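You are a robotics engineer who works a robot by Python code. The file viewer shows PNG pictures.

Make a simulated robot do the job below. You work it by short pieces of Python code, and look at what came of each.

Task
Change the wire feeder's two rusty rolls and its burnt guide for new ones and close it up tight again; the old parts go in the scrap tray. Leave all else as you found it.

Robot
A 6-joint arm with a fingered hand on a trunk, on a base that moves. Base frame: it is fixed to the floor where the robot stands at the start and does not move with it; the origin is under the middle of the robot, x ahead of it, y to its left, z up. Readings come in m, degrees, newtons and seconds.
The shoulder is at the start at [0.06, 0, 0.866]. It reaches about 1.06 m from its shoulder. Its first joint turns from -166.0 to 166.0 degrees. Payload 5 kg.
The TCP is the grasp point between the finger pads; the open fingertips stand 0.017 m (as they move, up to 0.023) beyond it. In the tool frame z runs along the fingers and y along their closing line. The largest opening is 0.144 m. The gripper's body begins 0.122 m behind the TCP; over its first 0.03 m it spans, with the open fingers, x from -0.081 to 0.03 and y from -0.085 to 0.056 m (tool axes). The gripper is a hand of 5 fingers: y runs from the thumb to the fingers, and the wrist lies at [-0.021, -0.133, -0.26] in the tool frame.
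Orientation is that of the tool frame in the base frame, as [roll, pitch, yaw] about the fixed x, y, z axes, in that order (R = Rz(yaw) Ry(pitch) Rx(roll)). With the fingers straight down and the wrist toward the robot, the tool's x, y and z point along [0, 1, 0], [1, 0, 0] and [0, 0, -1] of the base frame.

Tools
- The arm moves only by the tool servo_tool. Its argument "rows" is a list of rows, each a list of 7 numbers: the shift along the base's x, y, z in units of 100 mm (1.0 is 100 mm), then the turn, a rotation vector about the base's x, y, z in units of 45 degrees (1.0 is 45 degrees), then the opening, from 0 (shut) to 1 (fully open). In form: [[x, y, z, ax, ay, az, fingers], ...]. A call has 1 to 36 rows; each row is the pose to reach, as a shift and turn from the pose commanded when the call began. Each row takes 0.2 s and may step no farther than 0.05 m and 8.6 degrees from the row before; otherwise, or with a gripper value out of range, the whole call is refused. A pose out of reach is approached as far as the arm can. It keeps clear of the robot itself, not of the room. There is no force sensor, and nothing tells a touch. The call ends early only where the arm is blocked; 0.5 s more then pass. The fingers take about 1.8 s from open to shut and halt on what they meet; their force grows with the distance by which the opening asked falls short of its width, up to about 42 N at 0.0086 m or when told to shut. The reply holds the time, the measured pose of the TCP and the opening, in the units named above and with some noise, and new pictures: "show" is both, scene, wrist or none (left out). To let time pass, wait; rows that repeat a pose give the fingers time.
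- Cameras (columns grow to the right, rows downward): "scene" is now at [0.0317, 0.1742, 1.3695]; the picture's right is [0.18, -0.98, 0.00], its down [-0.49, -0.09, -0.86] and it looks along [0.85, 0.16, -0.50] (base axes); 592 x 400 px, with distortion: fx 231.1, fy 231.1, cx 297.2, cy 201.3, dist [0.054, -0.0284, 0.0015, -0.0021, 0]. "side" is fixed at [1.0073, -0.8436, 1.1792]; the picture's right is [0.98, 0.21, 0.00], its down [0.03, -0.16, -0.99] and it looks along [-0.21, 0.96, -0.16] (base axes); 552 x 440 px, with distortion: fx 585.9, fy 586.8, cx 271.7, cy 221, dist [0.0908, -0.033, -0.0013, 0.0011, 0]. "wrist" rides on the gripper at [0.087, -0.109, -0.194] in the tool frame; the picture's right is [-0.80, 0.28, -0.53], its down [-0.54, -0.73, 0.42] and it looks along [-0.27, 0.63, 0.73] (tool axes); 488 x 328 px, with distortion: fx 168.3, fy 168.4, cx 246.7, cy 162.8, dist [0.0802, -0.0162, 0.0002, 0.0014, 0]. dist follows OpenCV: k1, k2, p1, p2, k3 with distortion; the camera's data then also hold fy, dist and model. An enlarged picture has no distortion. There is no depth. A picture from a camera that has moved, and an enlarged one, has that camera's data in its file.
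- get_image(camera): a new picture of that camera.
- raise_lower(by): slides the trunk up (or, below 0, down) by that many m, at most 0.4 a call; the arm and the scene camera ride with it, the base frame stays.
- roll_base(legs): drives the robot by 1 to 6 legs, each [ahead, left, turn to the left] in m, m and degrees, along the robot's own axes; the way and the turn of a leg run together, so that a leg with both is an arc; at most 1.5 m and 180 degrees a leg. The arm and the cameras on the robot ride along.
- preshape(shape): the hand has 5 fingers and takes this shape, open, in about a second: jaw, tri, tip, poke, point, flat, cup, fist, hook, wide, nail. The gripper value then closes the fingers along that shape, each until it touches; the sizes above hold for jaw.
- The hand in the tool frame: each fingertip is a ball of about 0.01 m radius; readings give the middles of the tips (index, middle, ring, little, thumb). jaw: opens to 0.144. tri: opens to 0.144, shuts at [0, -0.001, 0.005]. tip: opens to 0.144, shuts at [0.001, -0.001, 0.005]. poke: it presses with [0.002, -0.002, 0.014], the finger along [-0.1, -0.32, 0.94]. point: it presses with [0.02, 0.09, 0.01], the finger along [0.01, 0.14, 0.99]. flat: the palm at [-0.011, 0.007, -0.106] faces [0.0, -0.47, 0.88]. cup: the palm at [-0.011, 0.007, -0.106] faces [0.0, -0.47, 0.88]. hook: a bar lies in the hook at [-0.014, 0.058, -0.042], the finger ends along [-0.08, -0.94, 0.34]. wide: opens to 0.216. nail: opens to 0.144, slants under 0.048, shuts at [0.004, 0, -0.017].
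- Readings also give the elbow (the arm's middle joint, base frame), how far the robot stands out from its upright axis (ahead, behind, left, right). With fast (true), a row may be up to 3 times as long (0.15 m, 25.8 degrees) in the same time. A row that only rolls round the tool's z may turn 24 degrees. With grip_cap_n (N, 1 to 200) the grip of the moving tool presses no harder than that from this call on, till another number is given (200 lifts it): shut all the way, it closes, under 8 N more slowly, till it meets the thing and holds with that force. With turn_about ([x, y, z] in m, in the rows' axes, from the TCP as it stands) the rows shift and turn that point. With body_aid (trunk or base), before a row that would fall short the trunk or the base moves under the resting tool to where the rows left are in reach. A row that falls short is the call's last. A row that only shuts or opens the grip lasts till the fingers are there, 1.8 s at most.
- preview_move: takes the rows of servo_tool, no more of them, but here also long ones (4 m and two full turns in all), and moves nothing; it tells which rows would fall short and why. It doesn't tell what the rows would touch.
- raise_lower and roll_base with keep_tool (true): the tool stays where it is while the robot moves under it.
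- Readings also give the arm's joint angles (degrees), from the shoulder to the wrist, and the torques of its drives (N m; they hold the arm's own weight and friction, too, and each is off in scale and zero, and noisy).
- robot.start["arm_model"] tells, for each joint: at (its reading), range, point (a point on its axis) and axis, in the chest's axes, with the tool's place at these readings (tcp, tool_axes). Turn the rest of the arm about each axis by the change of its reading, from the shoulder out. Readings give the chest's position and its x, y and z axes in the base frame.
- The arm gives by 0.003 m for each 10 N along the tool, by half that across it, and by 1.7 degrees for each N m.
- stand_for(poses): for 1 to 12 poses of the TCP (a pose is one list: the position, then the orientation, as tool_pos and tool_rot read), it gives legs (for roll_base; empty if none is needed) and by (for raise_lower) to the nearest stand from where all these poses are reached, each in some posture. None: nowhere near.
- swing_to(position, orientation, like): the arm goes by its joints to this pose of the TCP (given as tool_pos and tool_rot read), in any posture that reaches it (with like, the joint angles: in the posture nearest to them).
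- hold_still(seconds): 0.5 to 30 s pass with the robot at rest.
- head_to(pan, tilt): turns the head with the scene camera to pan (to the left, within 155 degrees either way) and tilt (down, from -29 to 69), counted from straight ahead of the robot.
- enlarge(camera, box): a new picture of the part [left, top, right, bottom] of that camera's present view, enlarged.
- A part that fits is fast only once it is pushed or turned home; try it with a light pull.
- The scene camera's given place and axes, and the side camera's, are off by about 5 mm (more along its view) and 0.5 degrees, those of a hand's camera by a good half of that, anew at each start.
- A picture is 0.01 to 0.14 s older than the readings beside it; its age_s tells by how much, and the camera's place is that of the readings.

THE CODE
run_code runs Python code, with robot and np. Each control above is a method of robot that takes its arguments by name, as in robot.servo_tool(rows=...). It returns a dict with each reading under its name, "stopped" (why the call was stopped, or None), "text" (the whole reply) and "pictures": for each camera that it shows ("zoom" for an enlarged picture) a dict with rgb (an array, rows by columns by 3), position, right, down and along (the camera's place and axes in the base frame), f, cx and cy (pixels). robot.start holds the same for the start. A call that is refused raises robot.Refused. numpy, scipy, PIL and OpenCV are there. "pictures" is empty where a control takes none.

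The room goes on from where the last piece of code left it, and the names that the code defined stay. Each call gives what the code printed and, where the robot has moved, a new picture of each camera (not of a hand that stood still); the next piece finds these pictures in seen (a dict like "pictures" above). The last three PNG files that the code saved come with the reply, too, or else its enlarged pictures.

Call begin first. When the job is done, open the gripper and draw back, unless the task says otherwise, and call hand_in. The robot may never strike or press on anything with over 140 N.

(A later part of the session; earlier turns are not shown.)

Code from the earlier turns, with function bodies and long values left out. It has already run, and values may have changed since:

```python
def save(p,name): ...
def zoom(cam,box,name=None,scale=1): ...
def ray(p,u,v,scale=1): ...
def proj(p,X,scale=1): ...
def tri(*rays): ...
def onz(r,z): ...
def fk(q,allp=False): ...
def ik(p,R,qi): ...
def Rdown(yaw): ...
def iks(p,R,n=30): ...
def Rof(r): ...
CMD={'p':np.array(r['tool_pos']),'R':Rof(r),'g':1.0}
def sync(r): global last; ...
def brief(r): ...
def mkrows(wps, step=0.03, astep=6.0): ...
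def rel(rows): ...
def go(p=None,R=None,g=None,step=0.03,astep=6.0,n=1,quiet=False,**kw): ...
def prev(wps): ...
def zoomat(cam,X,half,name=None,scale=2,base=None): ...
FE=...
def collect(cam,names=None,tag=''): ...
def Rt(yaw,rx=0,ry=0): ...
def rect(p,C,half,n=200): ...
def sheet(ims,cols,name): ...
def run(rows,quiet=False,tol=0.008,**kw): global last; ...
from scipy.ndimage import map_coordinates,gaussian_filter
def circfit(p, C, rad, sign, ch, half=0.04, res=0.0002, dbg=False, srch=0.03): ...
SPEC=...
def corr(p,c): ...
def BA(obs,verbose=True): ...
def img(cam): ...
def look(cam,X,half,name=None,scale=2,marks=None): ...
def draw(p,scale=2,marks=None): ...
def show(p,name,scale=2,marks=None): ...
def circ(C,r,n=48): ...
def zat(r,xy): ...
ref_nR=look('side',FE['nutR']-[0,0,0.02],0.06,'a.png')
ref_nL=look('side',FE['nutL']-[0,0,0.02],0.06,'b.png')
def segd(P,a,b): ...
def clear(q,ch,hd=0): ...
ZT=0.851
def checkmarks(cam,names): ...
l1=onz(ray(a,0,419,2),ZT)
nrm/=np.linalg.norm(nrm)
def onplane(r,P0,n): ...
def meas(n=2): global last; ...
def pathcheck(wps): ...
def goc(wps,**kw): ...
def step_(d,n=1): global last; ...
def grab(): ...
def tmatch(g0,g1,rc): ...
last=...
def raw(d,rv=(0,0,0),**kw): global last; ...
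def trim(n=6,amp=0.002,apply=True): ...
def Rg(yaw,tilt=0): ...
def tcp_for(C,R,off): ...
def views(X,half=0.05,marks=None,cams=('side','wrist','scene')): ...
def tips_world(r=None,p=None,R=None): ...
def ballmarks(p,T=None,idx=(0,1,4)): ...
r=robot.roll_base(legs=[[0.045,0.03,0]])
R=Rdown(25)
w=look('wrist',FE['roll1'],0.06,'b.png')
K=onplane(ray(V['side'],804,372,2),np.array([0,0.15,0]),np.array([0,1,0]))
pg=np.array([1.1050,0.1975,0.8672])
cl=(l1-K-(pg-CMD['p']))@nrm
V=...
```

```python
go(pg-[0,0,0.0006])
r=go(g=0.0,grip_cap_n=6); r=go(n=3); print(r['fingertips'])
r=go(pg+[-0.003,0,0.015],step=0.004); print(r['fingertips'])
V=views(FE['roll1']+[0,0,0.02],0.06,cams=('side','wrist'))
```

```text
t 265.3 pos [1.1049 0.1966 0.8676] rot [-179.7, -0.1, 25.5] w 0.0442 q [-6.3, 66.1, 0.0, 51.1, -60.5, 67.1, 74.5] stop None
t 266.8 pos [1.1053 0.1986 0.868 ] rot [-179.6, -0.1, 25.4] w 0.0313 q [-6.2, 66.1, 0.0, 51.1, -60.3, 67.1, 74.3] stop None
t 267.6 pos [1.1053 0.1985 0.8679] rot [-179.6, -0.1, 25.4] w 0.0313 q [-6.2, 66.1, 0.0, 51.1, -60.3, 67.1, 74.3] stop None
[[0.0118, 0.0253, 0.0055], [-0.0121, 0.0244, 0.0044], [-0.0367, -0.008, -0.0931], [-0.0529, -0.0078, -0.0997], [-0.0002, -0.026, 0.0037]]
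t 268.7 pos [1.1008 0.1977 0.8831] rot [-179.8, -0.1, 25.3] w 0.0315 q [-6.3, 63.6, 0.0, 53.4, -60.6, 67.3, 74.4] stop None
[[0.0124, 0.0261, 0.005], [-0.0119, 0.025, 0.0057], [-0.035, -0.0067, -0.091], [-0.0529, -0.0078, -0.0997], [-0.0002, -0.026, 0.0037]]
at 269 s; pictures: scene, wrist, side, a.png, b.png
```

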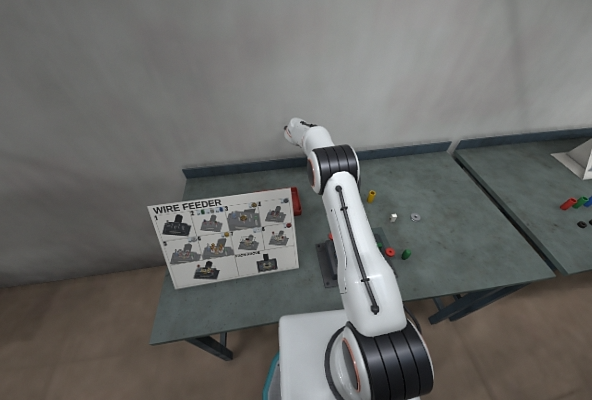

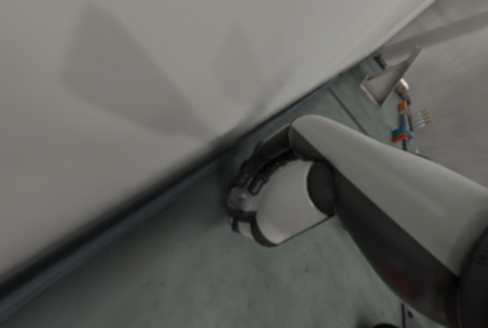

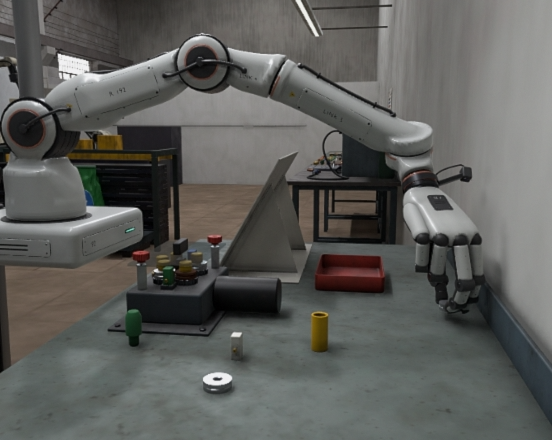

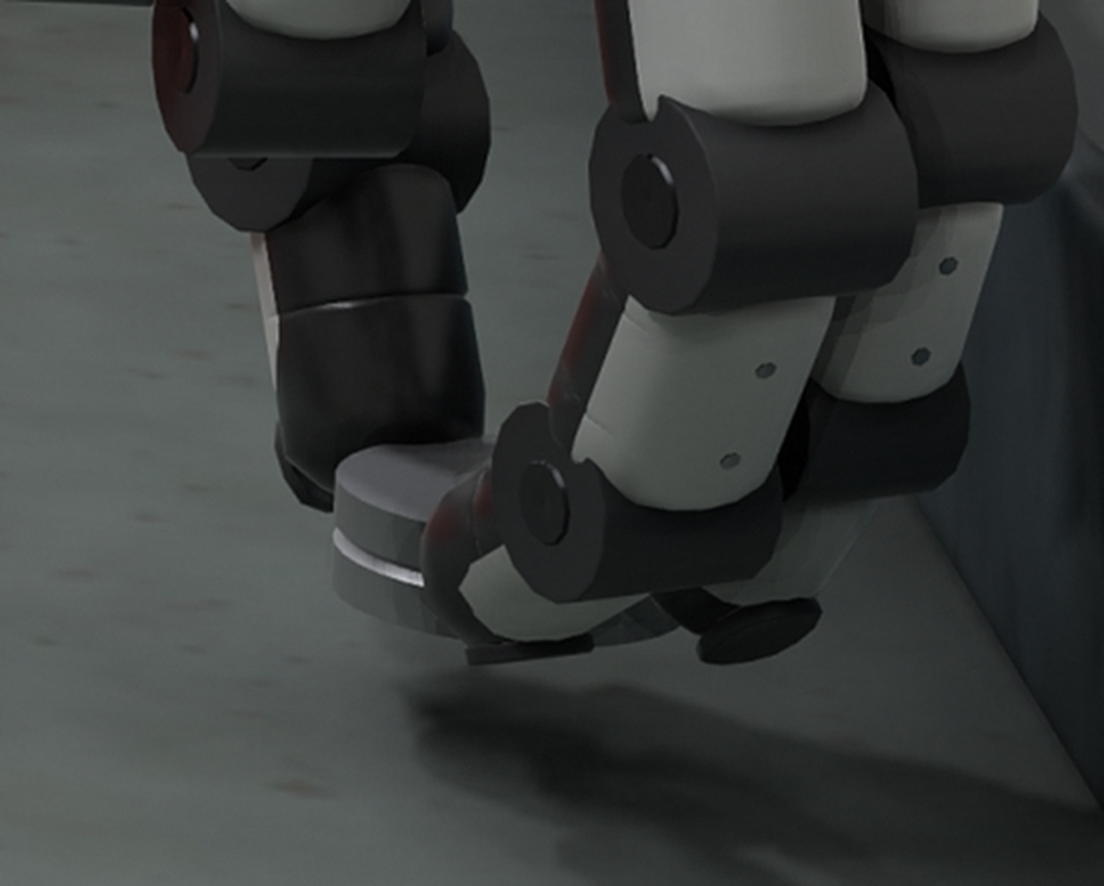

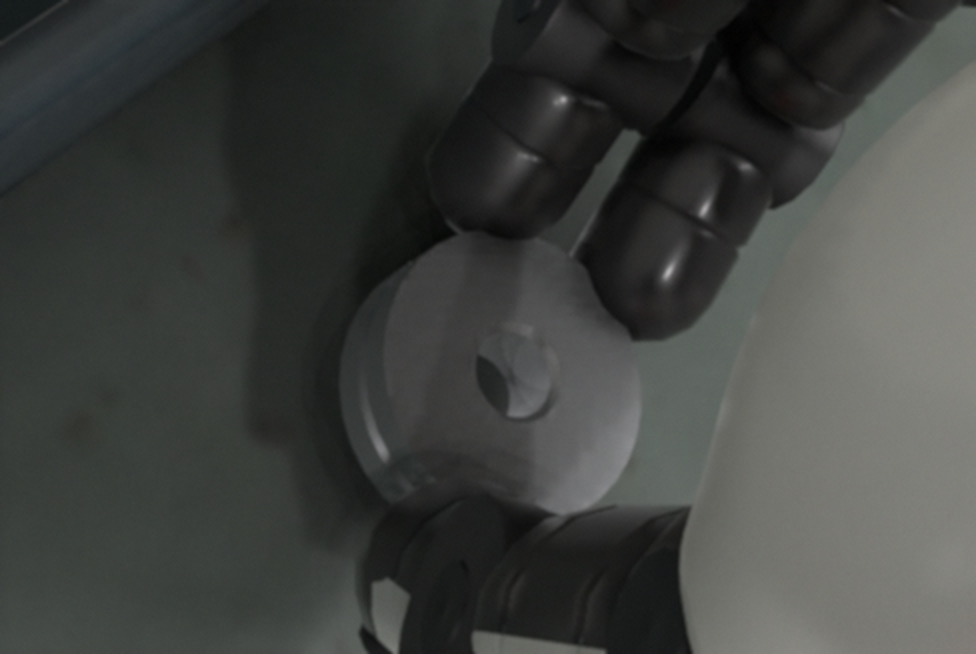

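```python
goc([([1.07,0.19,0.95],None,None),([1.0,-0.12,0.97],Rdown(35),None),([0.70,-0.17,0.96],Rdown(55),None),([0.70,-0.17,0.885],None,None)],step=0.02,astep=4)
trim(4); print(last['fingertips'])
go([0.70,-0.17,0.8685],step=0.004)
r=go(g=0.35); go(n=2)
go([0.70,-0.17,1.0],step=0.015)
p=look('side',[0.70,-0.17,0.863],0.05,'a.png'); FE['rollA']=circfit(p,np.array([0.70,-0.17,0.8633]),0.0065,1,[.3,.3,.4])[0];print(FE['rollA'])
```

```text
ik err 0.0000 card clear 0.111 qmin [  -6.   16.    0.   57.  -61.    8. -133.] qmax [ 52.  60.   0. 124. 113.  68.  75.]
t 278.3 pos [ 0.6994 -0.1704  0.8845] rot [-179.7, -0.3, 55.2] w 0.0307 q [51.6, 25.5, 0.0, 123.4, 110.8, 12.7, -131.0] stop None
trim [-0.1 -0.2 -0.6] [-0.34 -0.1  -0.2 ]
[[0.0121, 0.0251, 0.0044], [-0.0119, 0.025, 0.0057], [-0.0366, -0.0058, -0.0928], [-0.0529, -0.0078, -0.0997], [-0.0002, -0.026, 0.0037]]
t 282.3 pos [ 0.7    -0.1699  0.8681] rot [-179.9, 0.3, 55.2] w 0.0307 q [51.4, 27.8, 0.0, 123.3, 122.0, 13.8, -143.2] stop None
t 284.0 pos [ 0.7001 -0.1697  0.8681] rot [-179.9, 0.3, 55.2] w 0.0504 q [51.4, 27.8, 0.0, 123.3, 122.1, 13.8, -143.2] stop None
t 284.5 pos [ 0.7001 -0.1697  0.8681] rot [-179.9, 0.3, 55.2] w 0.0504 q [51.4, 27.8, 0.0, 123.3, 122.1, 13.8, -143.2] stop None
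t 286.8 pos [ 0.7001 -0.1708  0.9985] rot [180.0, 0.3, 55.2] w 0.0504 q [51.5, 11.3, 0.0, 122.1, 38.9, 16.6, -59.9] stop None
[ 0.7023 -0.1725  0.8633]
at 287 s; pictures: scene, wrist, side, a.png
```

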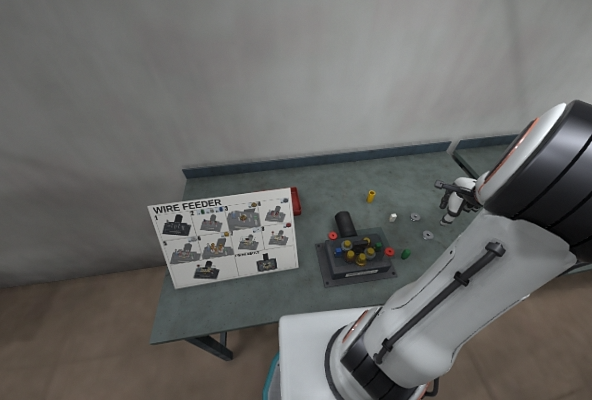

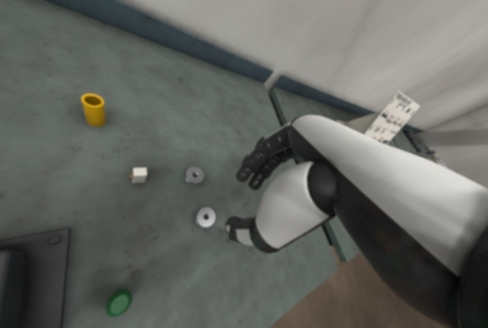

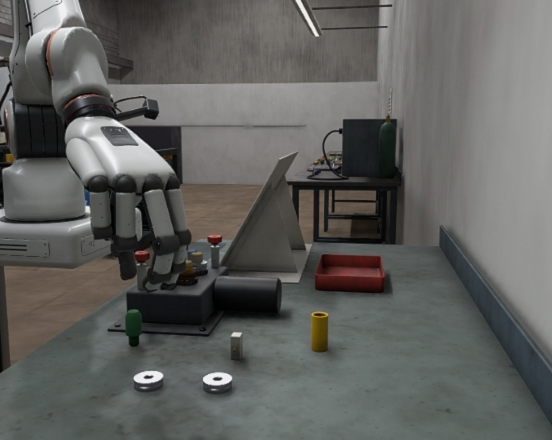

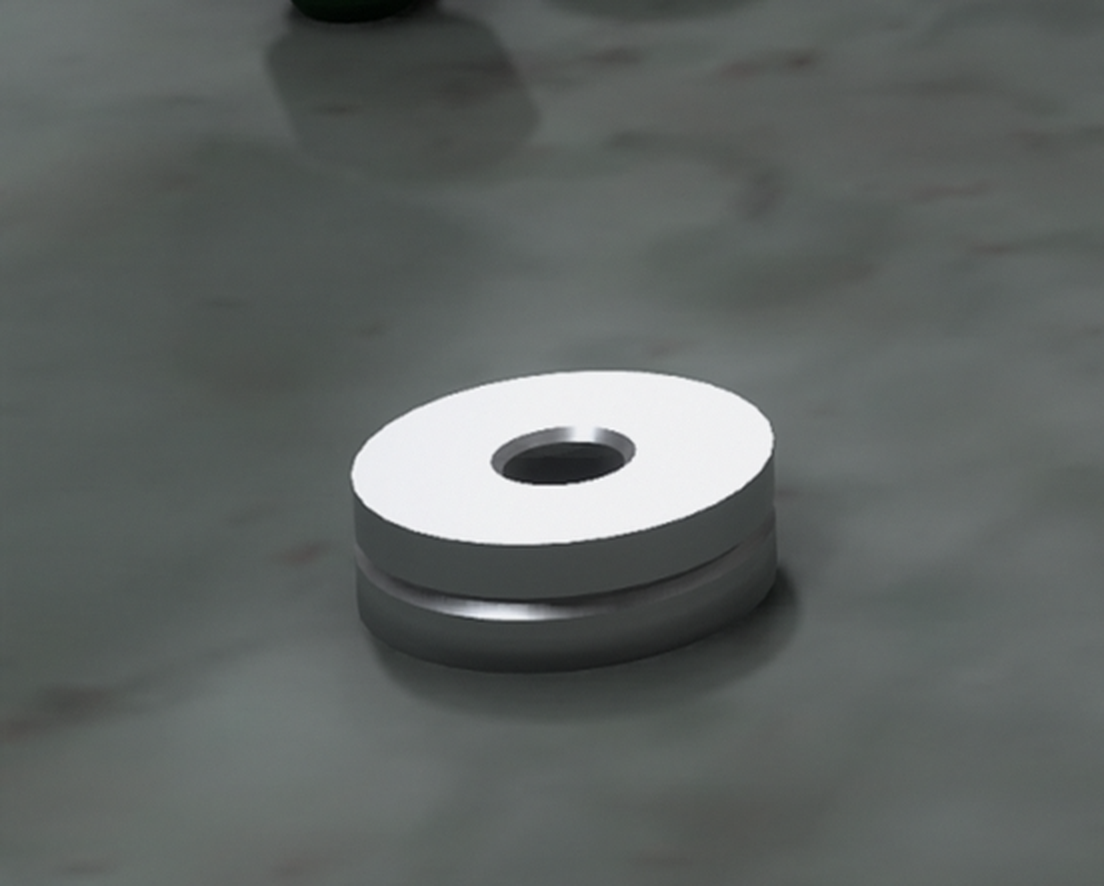

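```python
for b in ([0.1,-0.05,1.0],[0.12,-0.1,1.0],[0.12,-0.1,1.06],[0.08,-0.15,1.0]):
    ch=np.array(b); print('base',b)
    for nm,p,yaws in [('nutR',[0.592,0.054,0.975],(0,45,90,120,150,200,220)),('nutL',[0.667,0.223,0.975],(45,90,120,150,200,230)),('FL',[0.6086,0.171,0.935],(35,205,215)),('tray',[0.91,0.35,0.88],(110,130,150)),('park',[0.70,-0.17,0.868],(35,90,150,180))]:
        s=nm+': ';q=np.array([0,30,0,90,-50,60,60.])
        for yaw in yaws:
            for y in np.linspace(40,yaw,6): q,e=ik(np.array(p)-ch,Rdown(y),q if y!=40 else [0,30,0,90,-50,60,60.])
            s+='%d:[%d %d %d %d]%s c%.2f  '%(yaw,q[3],q[4],q[5],q[6],'' if e<1e-3 else 'X',clear(q,ch).min())
        print('  ',s)
```

```text
base [0.1, -0.05, 1.0]
   nutR: 0:[104 -66 108 91] c0.18  45:[122 -61 74 71] c0.21  90:[131 -27 39 16] c0.24  120:[128 14 43 -54] c0.24  150:[120 22 65 -100] c0.24  200:[100 1 103 -151] c0.24  220:[93 -11 117 -171] c0.24  
   nutL: 45:[93 -64 86 73] c0.06  90:[109 -43 47 40] c0.06  120:[110 -3 36 -17] c0.06  150:[103 20 52 -75] c0.06  200:[79 7 97 -132] c0.06  230:[61 -13 126 -165] c0.06  
   FL: 35:[107 -64 86 86] c0.10  205:[96 8 93 -142] c0.12  215:[91 2 101 -152] c0.12  
   tray: 110:[48 -20 49 -1] c-0.01  130:[43 -1 53 -35] c-0.01  150:[18 3 74 -65] c0.02  
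   park: 35:[117 -60 45 75] c0.35  90:[120 28 23 -53] c0.41  150:[97 21 74 -128] c0.45  180:[82 3 99 -154] c0.45  
base [0.12, -0.1, 1.0]
   nutR: 0:[102 -66 113 93] c0.18  45:[120 -63 80 75] c0.21  90:[131 -36 43 30] c0.24  120:[130 7 40 -39] c0.24  150:[123 22 60 -92] c0.24  200:[104 5 98 -145] c0.24  220:[96 -6 112 -164] c0.24  
   nutL: 45:[89 -65 91 75] c0.06  90:[106 -47 51 46] c0.06  120:[109 -11 36 -5] c0.06  150:[103 18 48 -67] c0.06  200:[80 10 92 -126] c0.06  230:[62 -9 121 -159] c0.06  
   FL: 35:[103 -64 91 88] c0.10  205:[97 11 89 -136] c0.12  215:[92 6 97 -146] c0.12  
   tray: 110:[44 -24 51 3] c-0.01  130:[40 -4 53 -30] c-0.01  150:[11 0 76 -60] c0.02  
   park: 35:[121 -62 49 80] c0.35  90:[126 22 19 -41] c0.41  150:[105 24 69 -125] c0.45  180:[91 7 93 -151] c0.45  
base [0.12, -0.1, 1.06]
   nutR: 0:[107 -61 103 102] c0.18  45:[125 -62 72 85] c0.21  90:[137 -41 33 41] c0.24  120:[136 16 29 -43] c0.24  150:[128 30 52 -97] c0.24  200:[108 10 90 -146] c0.24  220:[101 -1 103 -163] c0.24  
   nutL: 45:[94 -63 84 82] c0.06  90:[111 -51 43 56] c0.06  120:[114 -9 26 -2] c0.06  150:[108 26 41 -72] c0.06  200:[85 14 85 -128] c0.06  230:[68 -4 112 -158] c0.06  
   FL: 35:[107 -62 83 96] c0.10  205:[101 16 81 -139] c0.12  215:[96 10 89 -147] c0.12  
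   tray: 110:[49 -23 43 7] c-0.01  130:[45 -1 45 -29] c-0.01  150:[28 8 62 -61] c0.02  
   park: 35:[123 -68 43 92] c0.35  90:[129 48 11 -64] c0.41  150:[107 -115 -63 84] c0.45  180:[93 -118 -86 77] c0.45  
base [0.08, -0.15, 1.0]
   nutR: 0:[90 -68 118 91] c0.18  45:[110 -63 82 76] c0.21  90:[122 -40 44 36] c0.24  120:[123 2 36 -28] c0.24  150:[115 22 55 -84] c0.24  200:[95 7 96 -139] c0.24  220:[86 -4 112 -159] c0.24  
   nutL: 45:[73 -67 97 70] c0.06  90:[94 -47 54 45] c0.06  120:[97 -14 38 -2] c0.06  150:[92 15 49 -61] c0.06  200:[65 8 95 -122] c0.06  230:[37 -14 133 -158] c0.06  
   FL: 35:[90 -65 95 84] c0.10  205:[85 11 90 -132] c0.12  215:[80 5 99 -142] c0.12  
   tray: 110:[11 -27 65 -1]X c-0.02  130:[11 -10 63 -28]X c-0.02  150:[11 2 67 -55]X c0.03  
   park: 35:[112 -62 55 81] c0.35  90:[120 7 18 -20] c0.41  150:[101 26 66 -118] c0.45  180:[85 9 91 -145] c0.45
at 287 s; pictures: none, as the robot has not moved
```

```python
goc([([0.75,0.0,1.27],Rdown(90),None)])
r=robot.roll_base(legs=[[-0.148,-0.31,0],[0,0,15]]); sync(r); print(r['robot x, y, heading'],r['stopped'])
r=robot.raise_lower(by=-0.175); sync(r); brief(r); print(r['chest position'])
robot.head_to(pan=-8,tilt=45)
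goc([([0.62,-0.15,1.06],Rdown(120),None)])
checkmarks('scene',['nutR','nutL','tube','green'])
```

```text
ik err 0.0000 card clear 0.326 qmin [ 39.  -9.   0. 104.   8.  21. -66.] qmax [ 51.   8.   0. 122.  33.  67. -57.]
t 290.0 pos [0.7503 0.0006 1.2703] rot [179.8, -0.2, 89.8] w 0.0504 q [39.1, -9.1, 0.0, 104.4, 8.5, 67.3, -66.6] stop None
[0.0951, -0.0813, 14.8] None
t 295.8 pos [ 0.6427 -0.1726  1.0963] rot [179.8, 0.1, 104.7] w 0.0503 q [39.0, -9.2, 0.0, 104.5, 8.4, 67.0, -66.4] stop None
[0.101, -0.0797, 1.0004]
ik err 0.0000 card clear 0.445 qmin [ 39.  -9.   0. 106.  11.  68. -87.] qmax [ 40.  -9.   0. 109.  14.  72. -74.]
t 298.1 pos [ 0.6196 -0.1506  1.0608] rot [-179.9, 0.4, 120.2] w 0.0503 q [40.1, -8.8, 0.0, 109.1, 14.2, 71.9, -87.4] stop None
scene nutR [-0.1  0.4  0. ] r 3.4 s 4.0
scene nutL [-0.5 -0.1  0. ] r 3.4 s 4.0
scene tube [-0.7  0.4  0. ] r 9.2 s 4.0
scene green [0.  0.2 0. ] r 7.7 s 1.9
at 298 s; pictures: scene, wrist, side, 539_zoom.png, 541_zoom.png, 543_zoom.png
```

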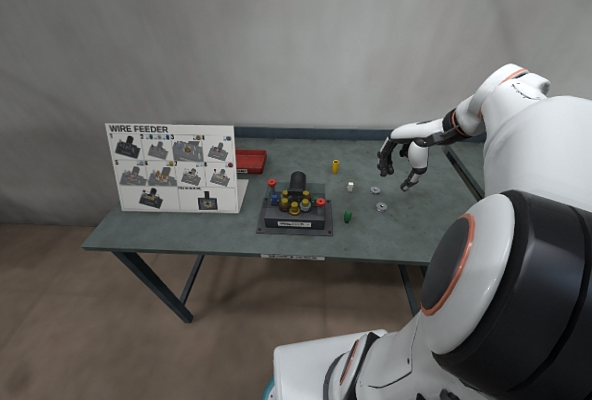

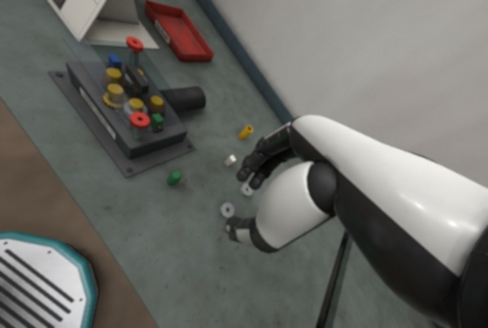

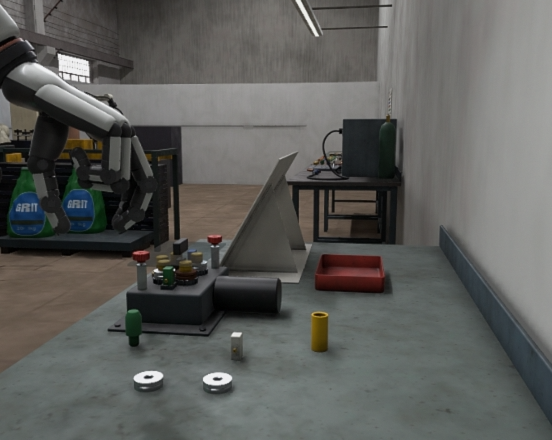

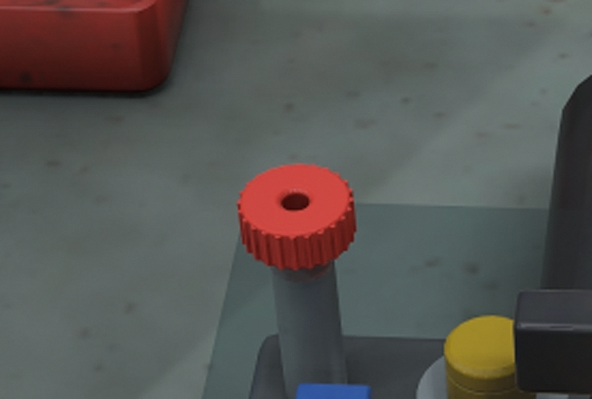

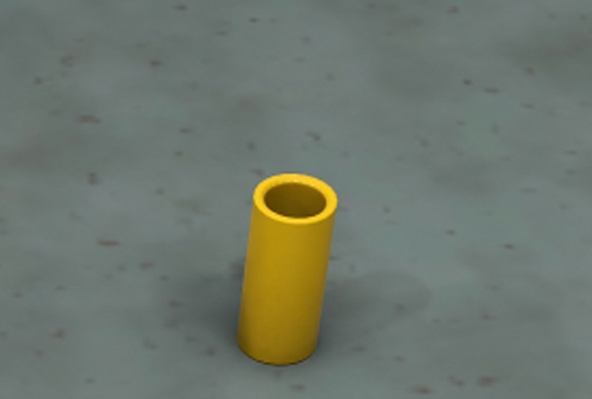

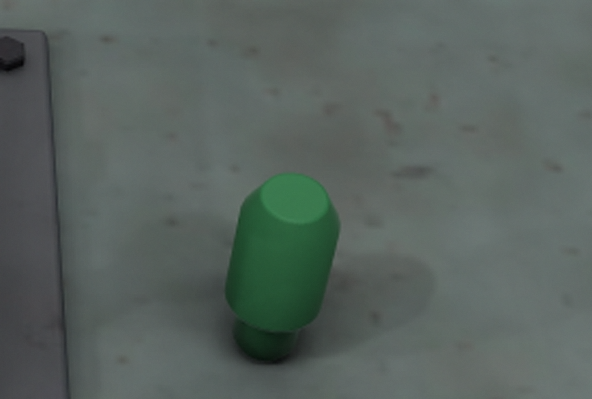

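```python
NOFF=np.array([0,0.001,0])
def npose(C,yaw,z): R=Rdown(yaw); return tcp_for([C[0],C[1],z],R,NOFF),R
def arc(C,y0,y1,z0,z1,g=None,d=5):
    n=int(np.ceil(abs(y1-y0)/d)); return [(*npose(C,y0+(y1-y0)*i/n,z0+(z1-z0)*i/n),CMD['g'] if g is None else g) for i in range(1,n+1)]
NR=FE['nutR'].copy();NL=FE['nutL'].copy()
go(g=0.29)
goc([(*npose(NR,100,1.05),None),(*npose(NR,20,1.02),None),(*npose(NR,20,1.0),None)])
trim()
w=look('wrist',NR,0.05); print(circfit(w,NR,*SPEC['nutR'],srch=0.006)[:3])
go(*npose(NR,20,0.9765),step=0.005)
V=views(NR,0.06)
```

```text
t 299.8 pos [ 0.6213 -0.1494  1.0595] rot [-179.8, 0.3, 119.9] w 0.044 q [40.0, -8.9, 0.0, 109.3, 14.2, 71.8, -87.2] stop None
ik err 0.0000 card clear 0.189 qmin [-18. -22.   0. 107. -68.  50. -79.] qmax [ 36.  -1.   0. 123.  14. 102.  81.]
t 305.6 pos [0.5904 0.0559 1.0003] rot [-179.9, 0.5, 20.1] w 0.0438 q [-18.1, -0.3, 0.0, 108.7, -66.8, 99.8, 80.2] stop None
trim [-0.5 -1.6  0.1] [ 0.09 -0.55 -0.1 ]
(array([0.5924, 0.0533, 0.9738]), np.float64(0.0034411830955731284), np.float64(3.9228148362163506))
t 310.3 pos [0.5905 0.0557 0.9768] rot [179.7, -0.2, 20.0] w 0.0438 q [-18.2, 0.3, 0.0, 111.6, -65.7, 95.6, 84.6] stop None
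at 310 s; pictures: scene, wrist, side, a.png, b.png, c.png
```

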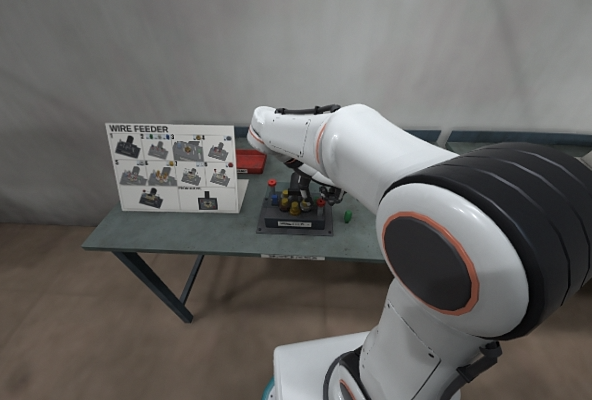

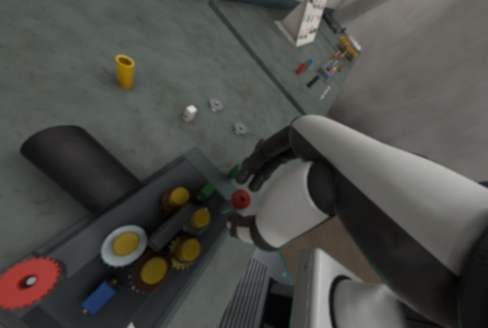

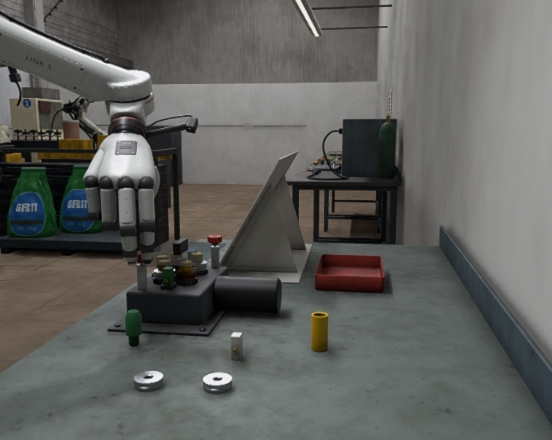

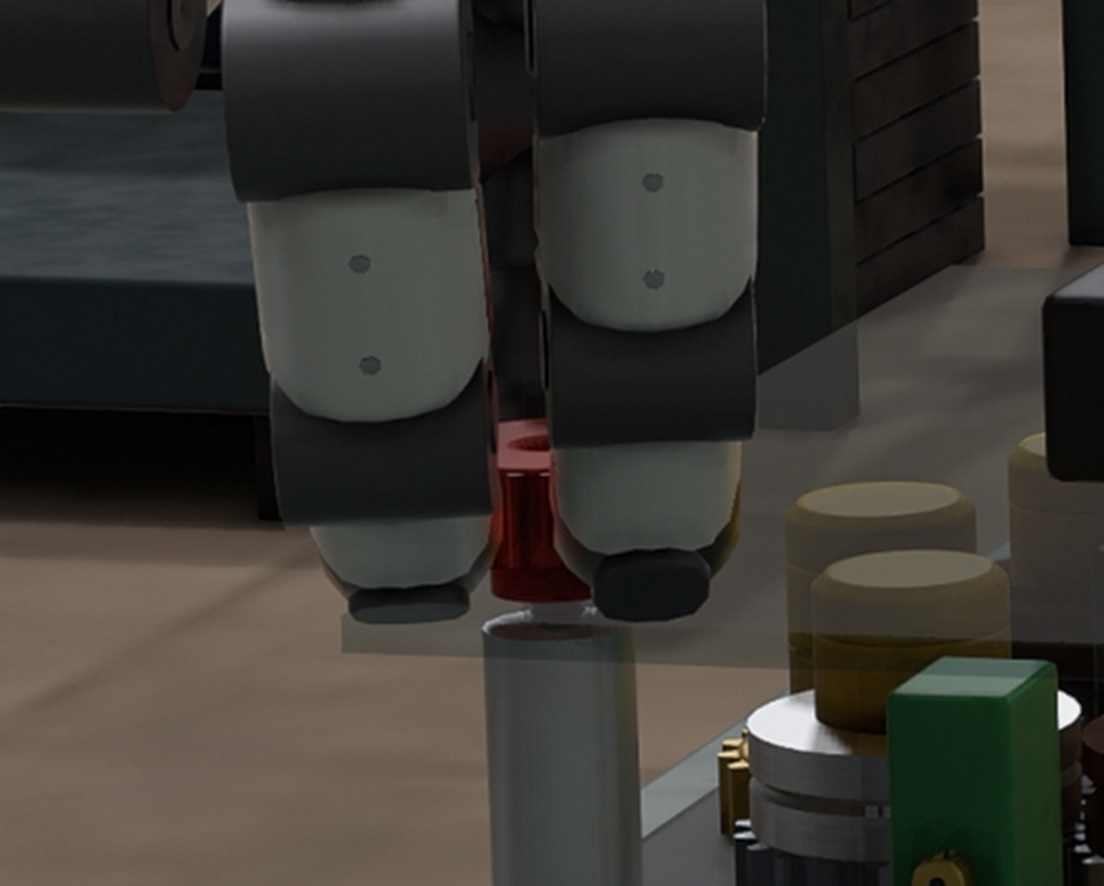

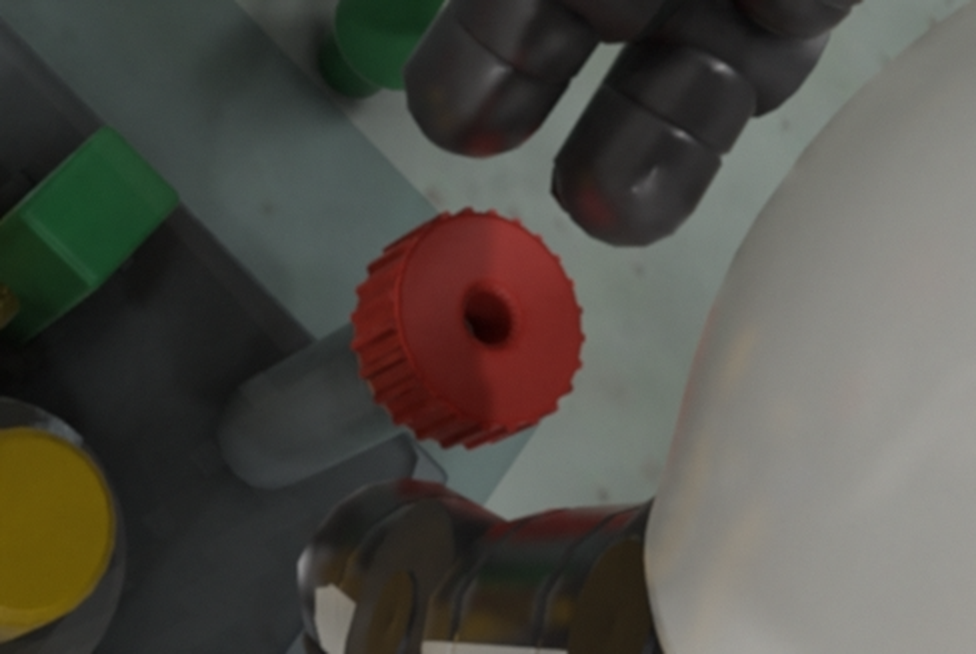

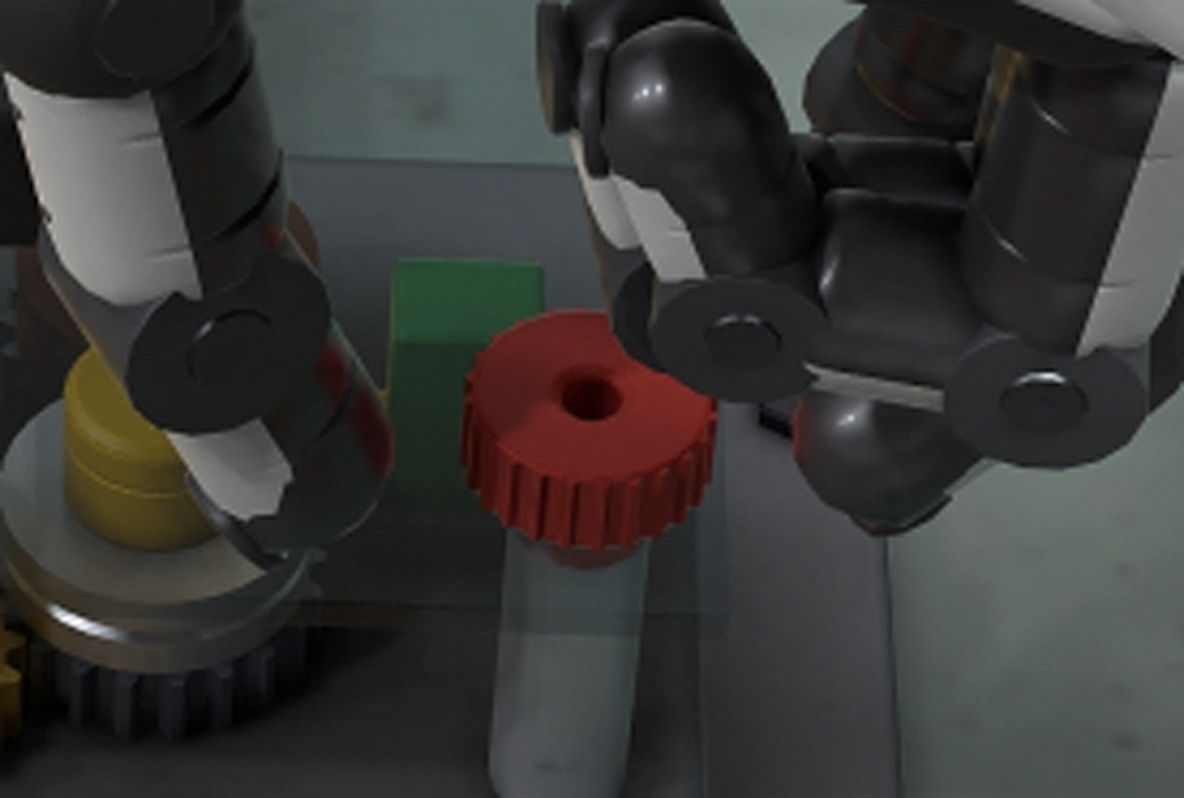

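```python
raw([0.001,-0.0005,0])
go(*npose(NR,20,0.9755))
r=go(g=0.0,grip_cap_n=20); r=go(n=2); print(r['fingertips'],r['joint torques'])
w0=look('wrist',NR,0.04)
r=run(arc(NR,20,50,0.9755,0.9755,d=3)); print(r['fingertips'],r['joint torques'])
w1=look('wrist',NR,0.04)
r=run(arc(NR,50,110,0.9755,0.9757,d=4)); print(r['fingertips'],r['joint torques'])
w2=look('wrist',NR,0.04)
sheet([w0['rgb'],w1['rgb'],w2['rgb']],3,'b.png')
s=look('side',NR-[0,0,0.02],0.06,'a.png')
```

```text
t 311.3 pos [0.5918 0.0546 0.9742] rot [179.7, -0.2, 20.1] w 0.0438 q [-18.0, 0.2, 0.0, 111.9, -65.6, 95.3, 84.7] stop None
t 313.2 pos [0.5929 0.055  0.9749] rot [179.7, -0.2, 20.1] w 0.0185 q [-18.0, 0.4, 0.0, 111.8, -65.6, 95.3, 84.8] stop None
t 314.0 pos [0.5928 0.055  0.9749] rot [179.7, -0.2, 20.1] w 0.0185 q [-18.0, 0.4, 0.0, 111.8, -65.6, 95.3, 84.8] stop None
[[0.0129, 0.0167, 0.0048], [-0.0127, 0.017, 0.0058], [-0.0356, -0.0071, -0.0928], [-0.0517, -0.0084, -0.1003], [0.0004, -0.0214, 0.0036]] [-0.81, -17.9, -0.09, -13.89, -2.32, 0.07, 0.21]
t 316.5 pos [0.5926 0.0545 0.9751] rot [180.0, -0.3, 49.6] w 0.0178 q [-15.7, -10.5, 0.0, 122.9, -60.4, 71.4, 69.6] stop None
[[0.0123, 0.0163, 0.0046], [-0.0122, 0.0161, 0.0047], [-0.0352, -0.0064, -0.0928], [-0.0517, -0.0084, -0.1003], [0.0004, -0.0214, 0.0036]] [-0.36, -15.96, -0.08, -16.12, -2.9, -0.84, 0.23]
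t 319.9 pos [0.5916 0.0539 0.9762] rot [179.9, -0.2, 109.7] w 0.018 q [5.5, -18.9, 0.0, 130.1, 2.2, 38.0, -28.2] stop None
[[0.0124, 0.0165, 0.005], [-0.0128, 0.0174, 0.0052], [-0.0352, -0.0064, -0.0928], [-0.0517, -0.0084, -0.1003], [0.0004, -0.0214, 0.0036]] [1.36, -13.64, -0.12, -18.07, -0.22, -2.23, 0.16]
at 320 s; pictures: scene, wrist, side, b.png, a.png
```

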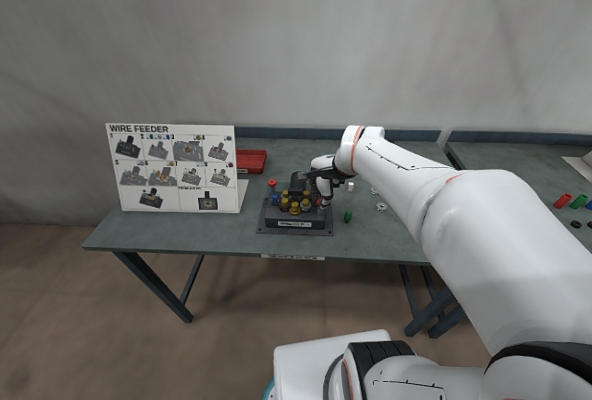

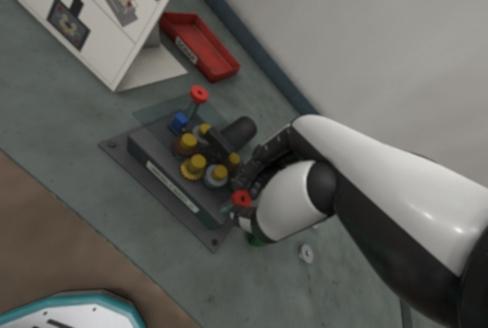

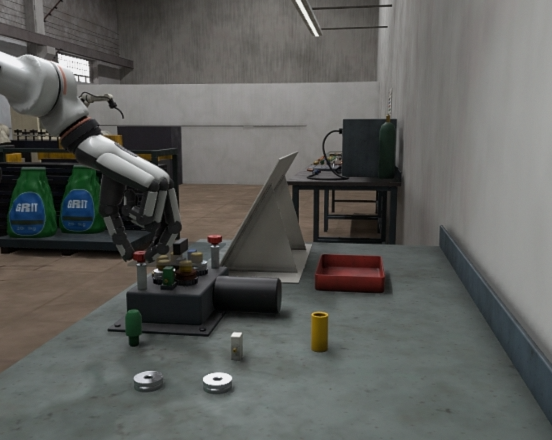

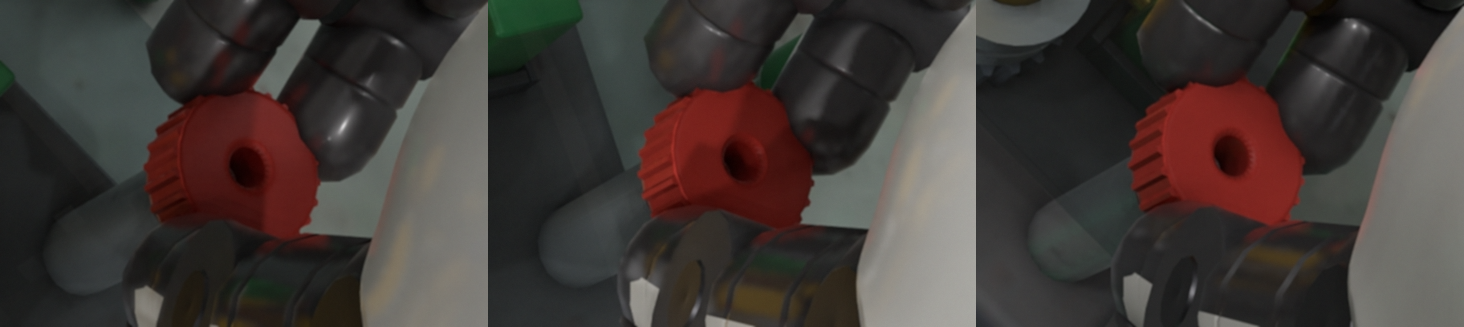

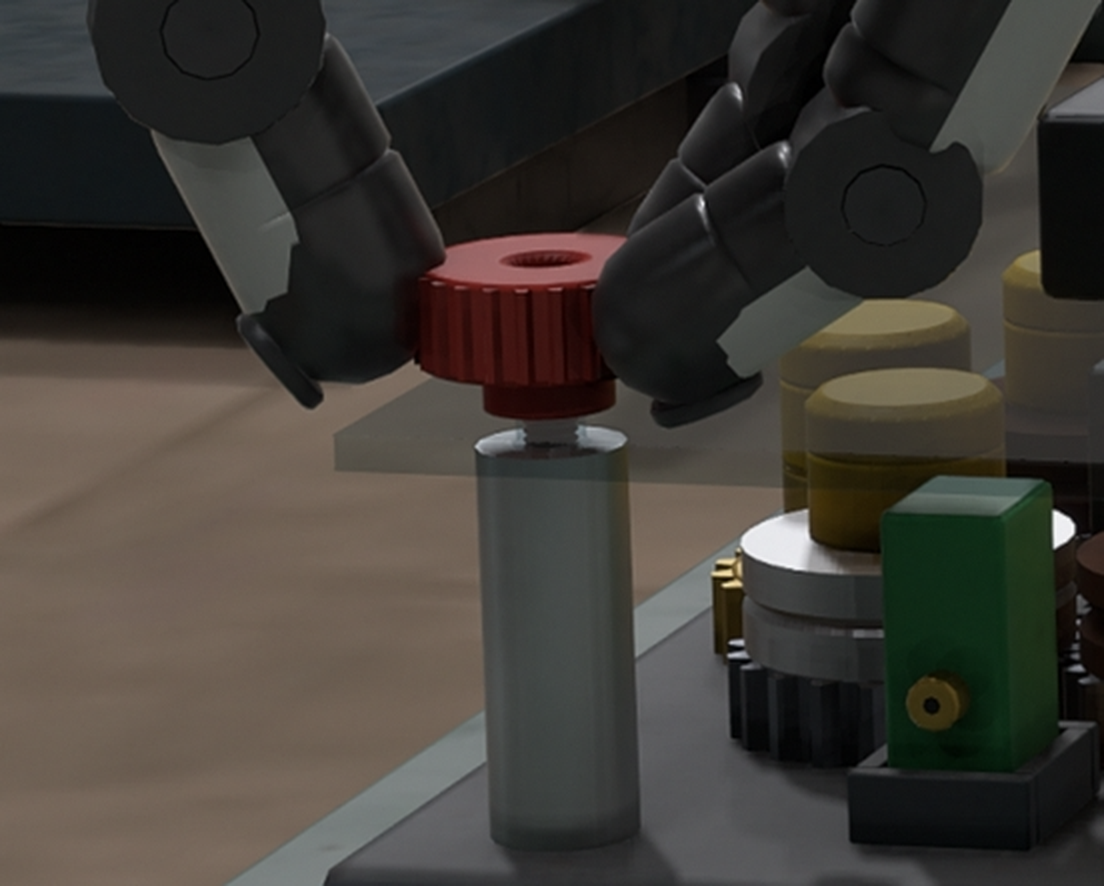

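```python
def nutz_from(p,C):
    # height of the collar's lower front edge (lowest red along the axis), m
    d=C[:2]-p['position'][:2]; d/=np.linalg.norm(d); t=np.array([-d[1],d[0]])
    zs=np.arange(0.950,0.985,0.00005); prof=0
    im=p['rgb'].astype(np.float32); red=im[...,0]-0.5*(im[...,1]+im[...,2])
    for s in (-0.0015,-0.0005,0.0005,0.0015):
        X=np.c_[np.tile(C[:2]-d*0.007+t*s,(len(zs),1)),zs]; uv=proj(p,X)
        prof=prof+map_coordinates(red,[uv[:,1],uv[:,0]],order=1)/4
    i=np.argmax(prof>22); top=prof[i+10:i+30].mean(); j=np.argmax(prof>top/2)
    return zs[j]
def nutz(C,name=None):
    p=look('side',np.array([C[0],C[1],0.9538]),0.06,name); return nutz_from(p,C)
Z0R=nutz_from(ref_nR,NR);Z0L=nutz_from(ref_nL,NL);print(Z0R,Z0L,nutz(NR))
turned={'R':90,'L':0}
def unscrew(C,key,Z0,strokes,y0=20,y1=200,ym=110,cap=12):
    for k in range(strokes):
        z=CMD['p'][2]
        go(g=0.28,quiet=True); run(arc(C,y1,ym,z,z,d=7),quiet=True)
        h=nutz(C)-Z0; z1=0.9755+h
        run(arc(C,ym,y0,z,z1,d=7),quiet=True)
        go(g=0.0,grip_cap_n=cap,quiet=True); go(n=1,quiet=True)
        r=run(arc(C,y0,y1,z1,z1+0.0005,d=5),quiet=True)
        print('turned',turned[key],'h %.2f'%(h*1e3),'w',r['grip_width'],((np.array(r['tool_pos'])-CMD['p'])*1e3).round(1),r['joint torques'])
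        turned[key]+=y1-y0
r=run(arc(NR,110,200,0.9757,0.976),grip_cap_n=12); turned['R']=180
unscrew(NR,'R',Z0R,2)
V=views(NR,0.06,cams=('scene',))
```

```text
0.9577999999999991 0.9579499999999991 0.9578999999999991
t 323.9 pos [0.5936 0.0523 0.9751] rot [179.8, -0.2, -160.1] w 0.0181 q [15.0, 10.4, 0.0, 99.8, 2.3, 103.3, -150.1] stop None
turned 180 h 0.40 w 0.0178 [-0.2 -0.2  0.2] [1.03, -21.71, -0.27, -15.39, 0.79, 0.7, 0.08]
turned 360 h 0.75 w 0.0178 [ 1.   0.7 -0.5] [0.3, -21.75, -0.38, -15.68, 1.23, 0.68, 0.03]
at 359 s; pictures: scene, wrist, side, a.png
```

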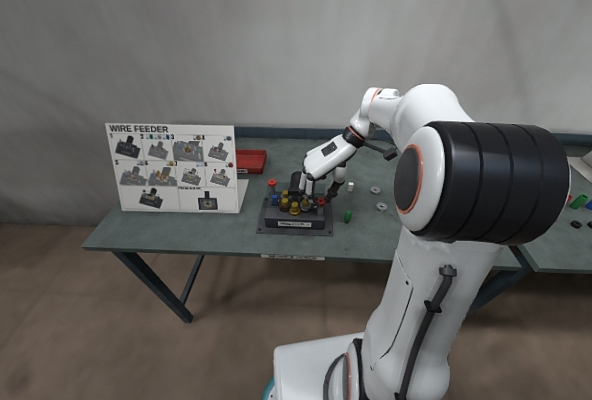

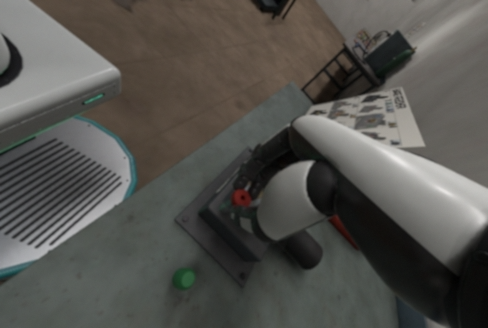

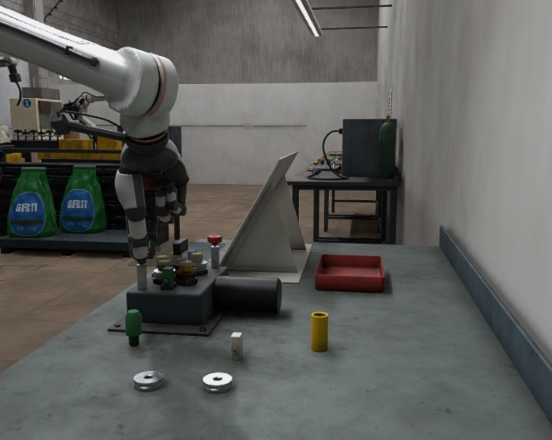

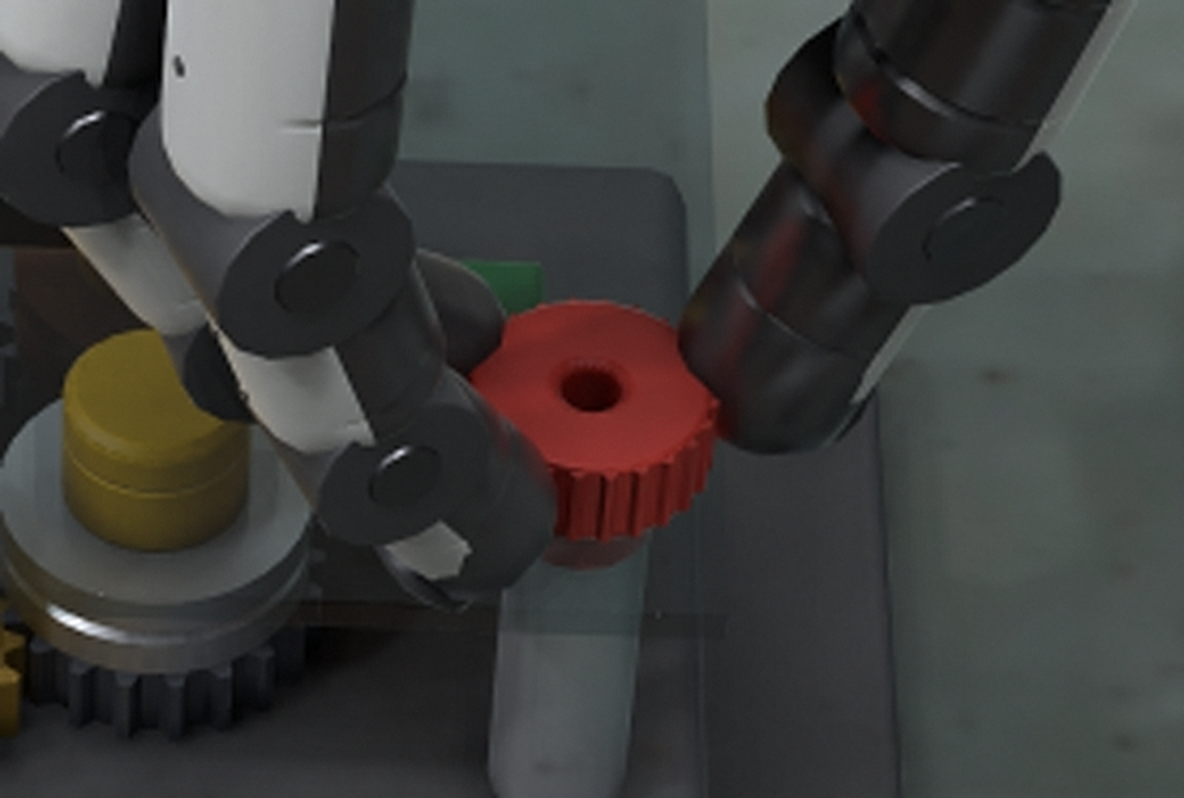

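```python
def holez(C,cam='scene',zg=0.976,name=None):
    Cg=np.array([C[0],C[1],zg]); p=look(cam,Cg,0.05,name)
    Xc,rad,score,im,c=circfit(p,Cg,*SPEC['nutR'],half=0.02,srch=0.008)
    return zat((p['position'],(Xc-p['position'])/np.linalg.norm(Xc-p['position'])),C)[0],score
def pulltest(C,d=0.002):
    z0,s0=holez(C,zg=CMD['p'][2]-0.002); p=CMD['p'].copy()
    r=go(p+[0,0,d],n=2,quiet=True); z1,s1=holez(C,zg=CMD['p'][2]-0.002)
    free=z1-z0>0.4*d
    print('pull: %.4f -> %.4f'%(z0,z1),round(s0,1),round(s1,1),'q2 torque',r['joint torques'][1],'FREE' if free else '')
    if not free: go(p,quiet=True)
    return free
for i in range(6):
    if pulltest(NR): break
    unscrew(NR,'R',Z0R,1)
V=views(NR,0.06,cams=('scene',))
```

```text
pull: 0.9752 -> 0.9751 4.0 4.0 q2 torque -22.92 
turned 540 h 1.25 w 0.0187 [ 0.1 -1.   0.6] [0.28, -21.57, -0.16, -15.72, 1.29, 0.99, 0.15]
pull: 0.9757 -> 0.9757 4.0 4.0 q2 torque -22.27 
turned 720 h 1.65 w 0.0191 [ 1.1  0.8 -0.5] [1.06, -21.79, -0.16, -15.8, 1.14, 0.99, 0.08]
pull: 0.9762 -> 0.9763 4.0 4.0 q2 torque -23.38 
turned 900 h 2.35 w 0.0189 [-1.2  1.  -0.7] [0.71, -21.56, -0.11, -15.42, 1.17, 1.44, 0.23]
pull: 0.9766 -> 0.9767 4.0 4.0 q2 torque -22.92 
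turned 1080 h 2.70 w 0.0176 [ 0.8 -0.   0.9] [0.12, -20.99, 0.14, -15.3, 1.14, 1.02, 0.05]
pull: 0.9773 -> 0.9772 4.0 4.0 q2 torque -22.94 
turned 1260 h 3.35 w 0.0197 [ 1.1  0.9 -1.4] [1.22, -21.42, -0.11, -14.74, 1.16, 0.84, 0.12]
pull: 0.9775 -> 0.9777 4.0 4.0 q2 torque -22.39 
turned 1440 h 3.70 w 0.0175 [0.8 1.  0.1] [0.84, -22.52, 0.4, -15.79, 1.2, 0.82, 0.1]
at 469 s; pictures: scene, wrist, side, a.png
```

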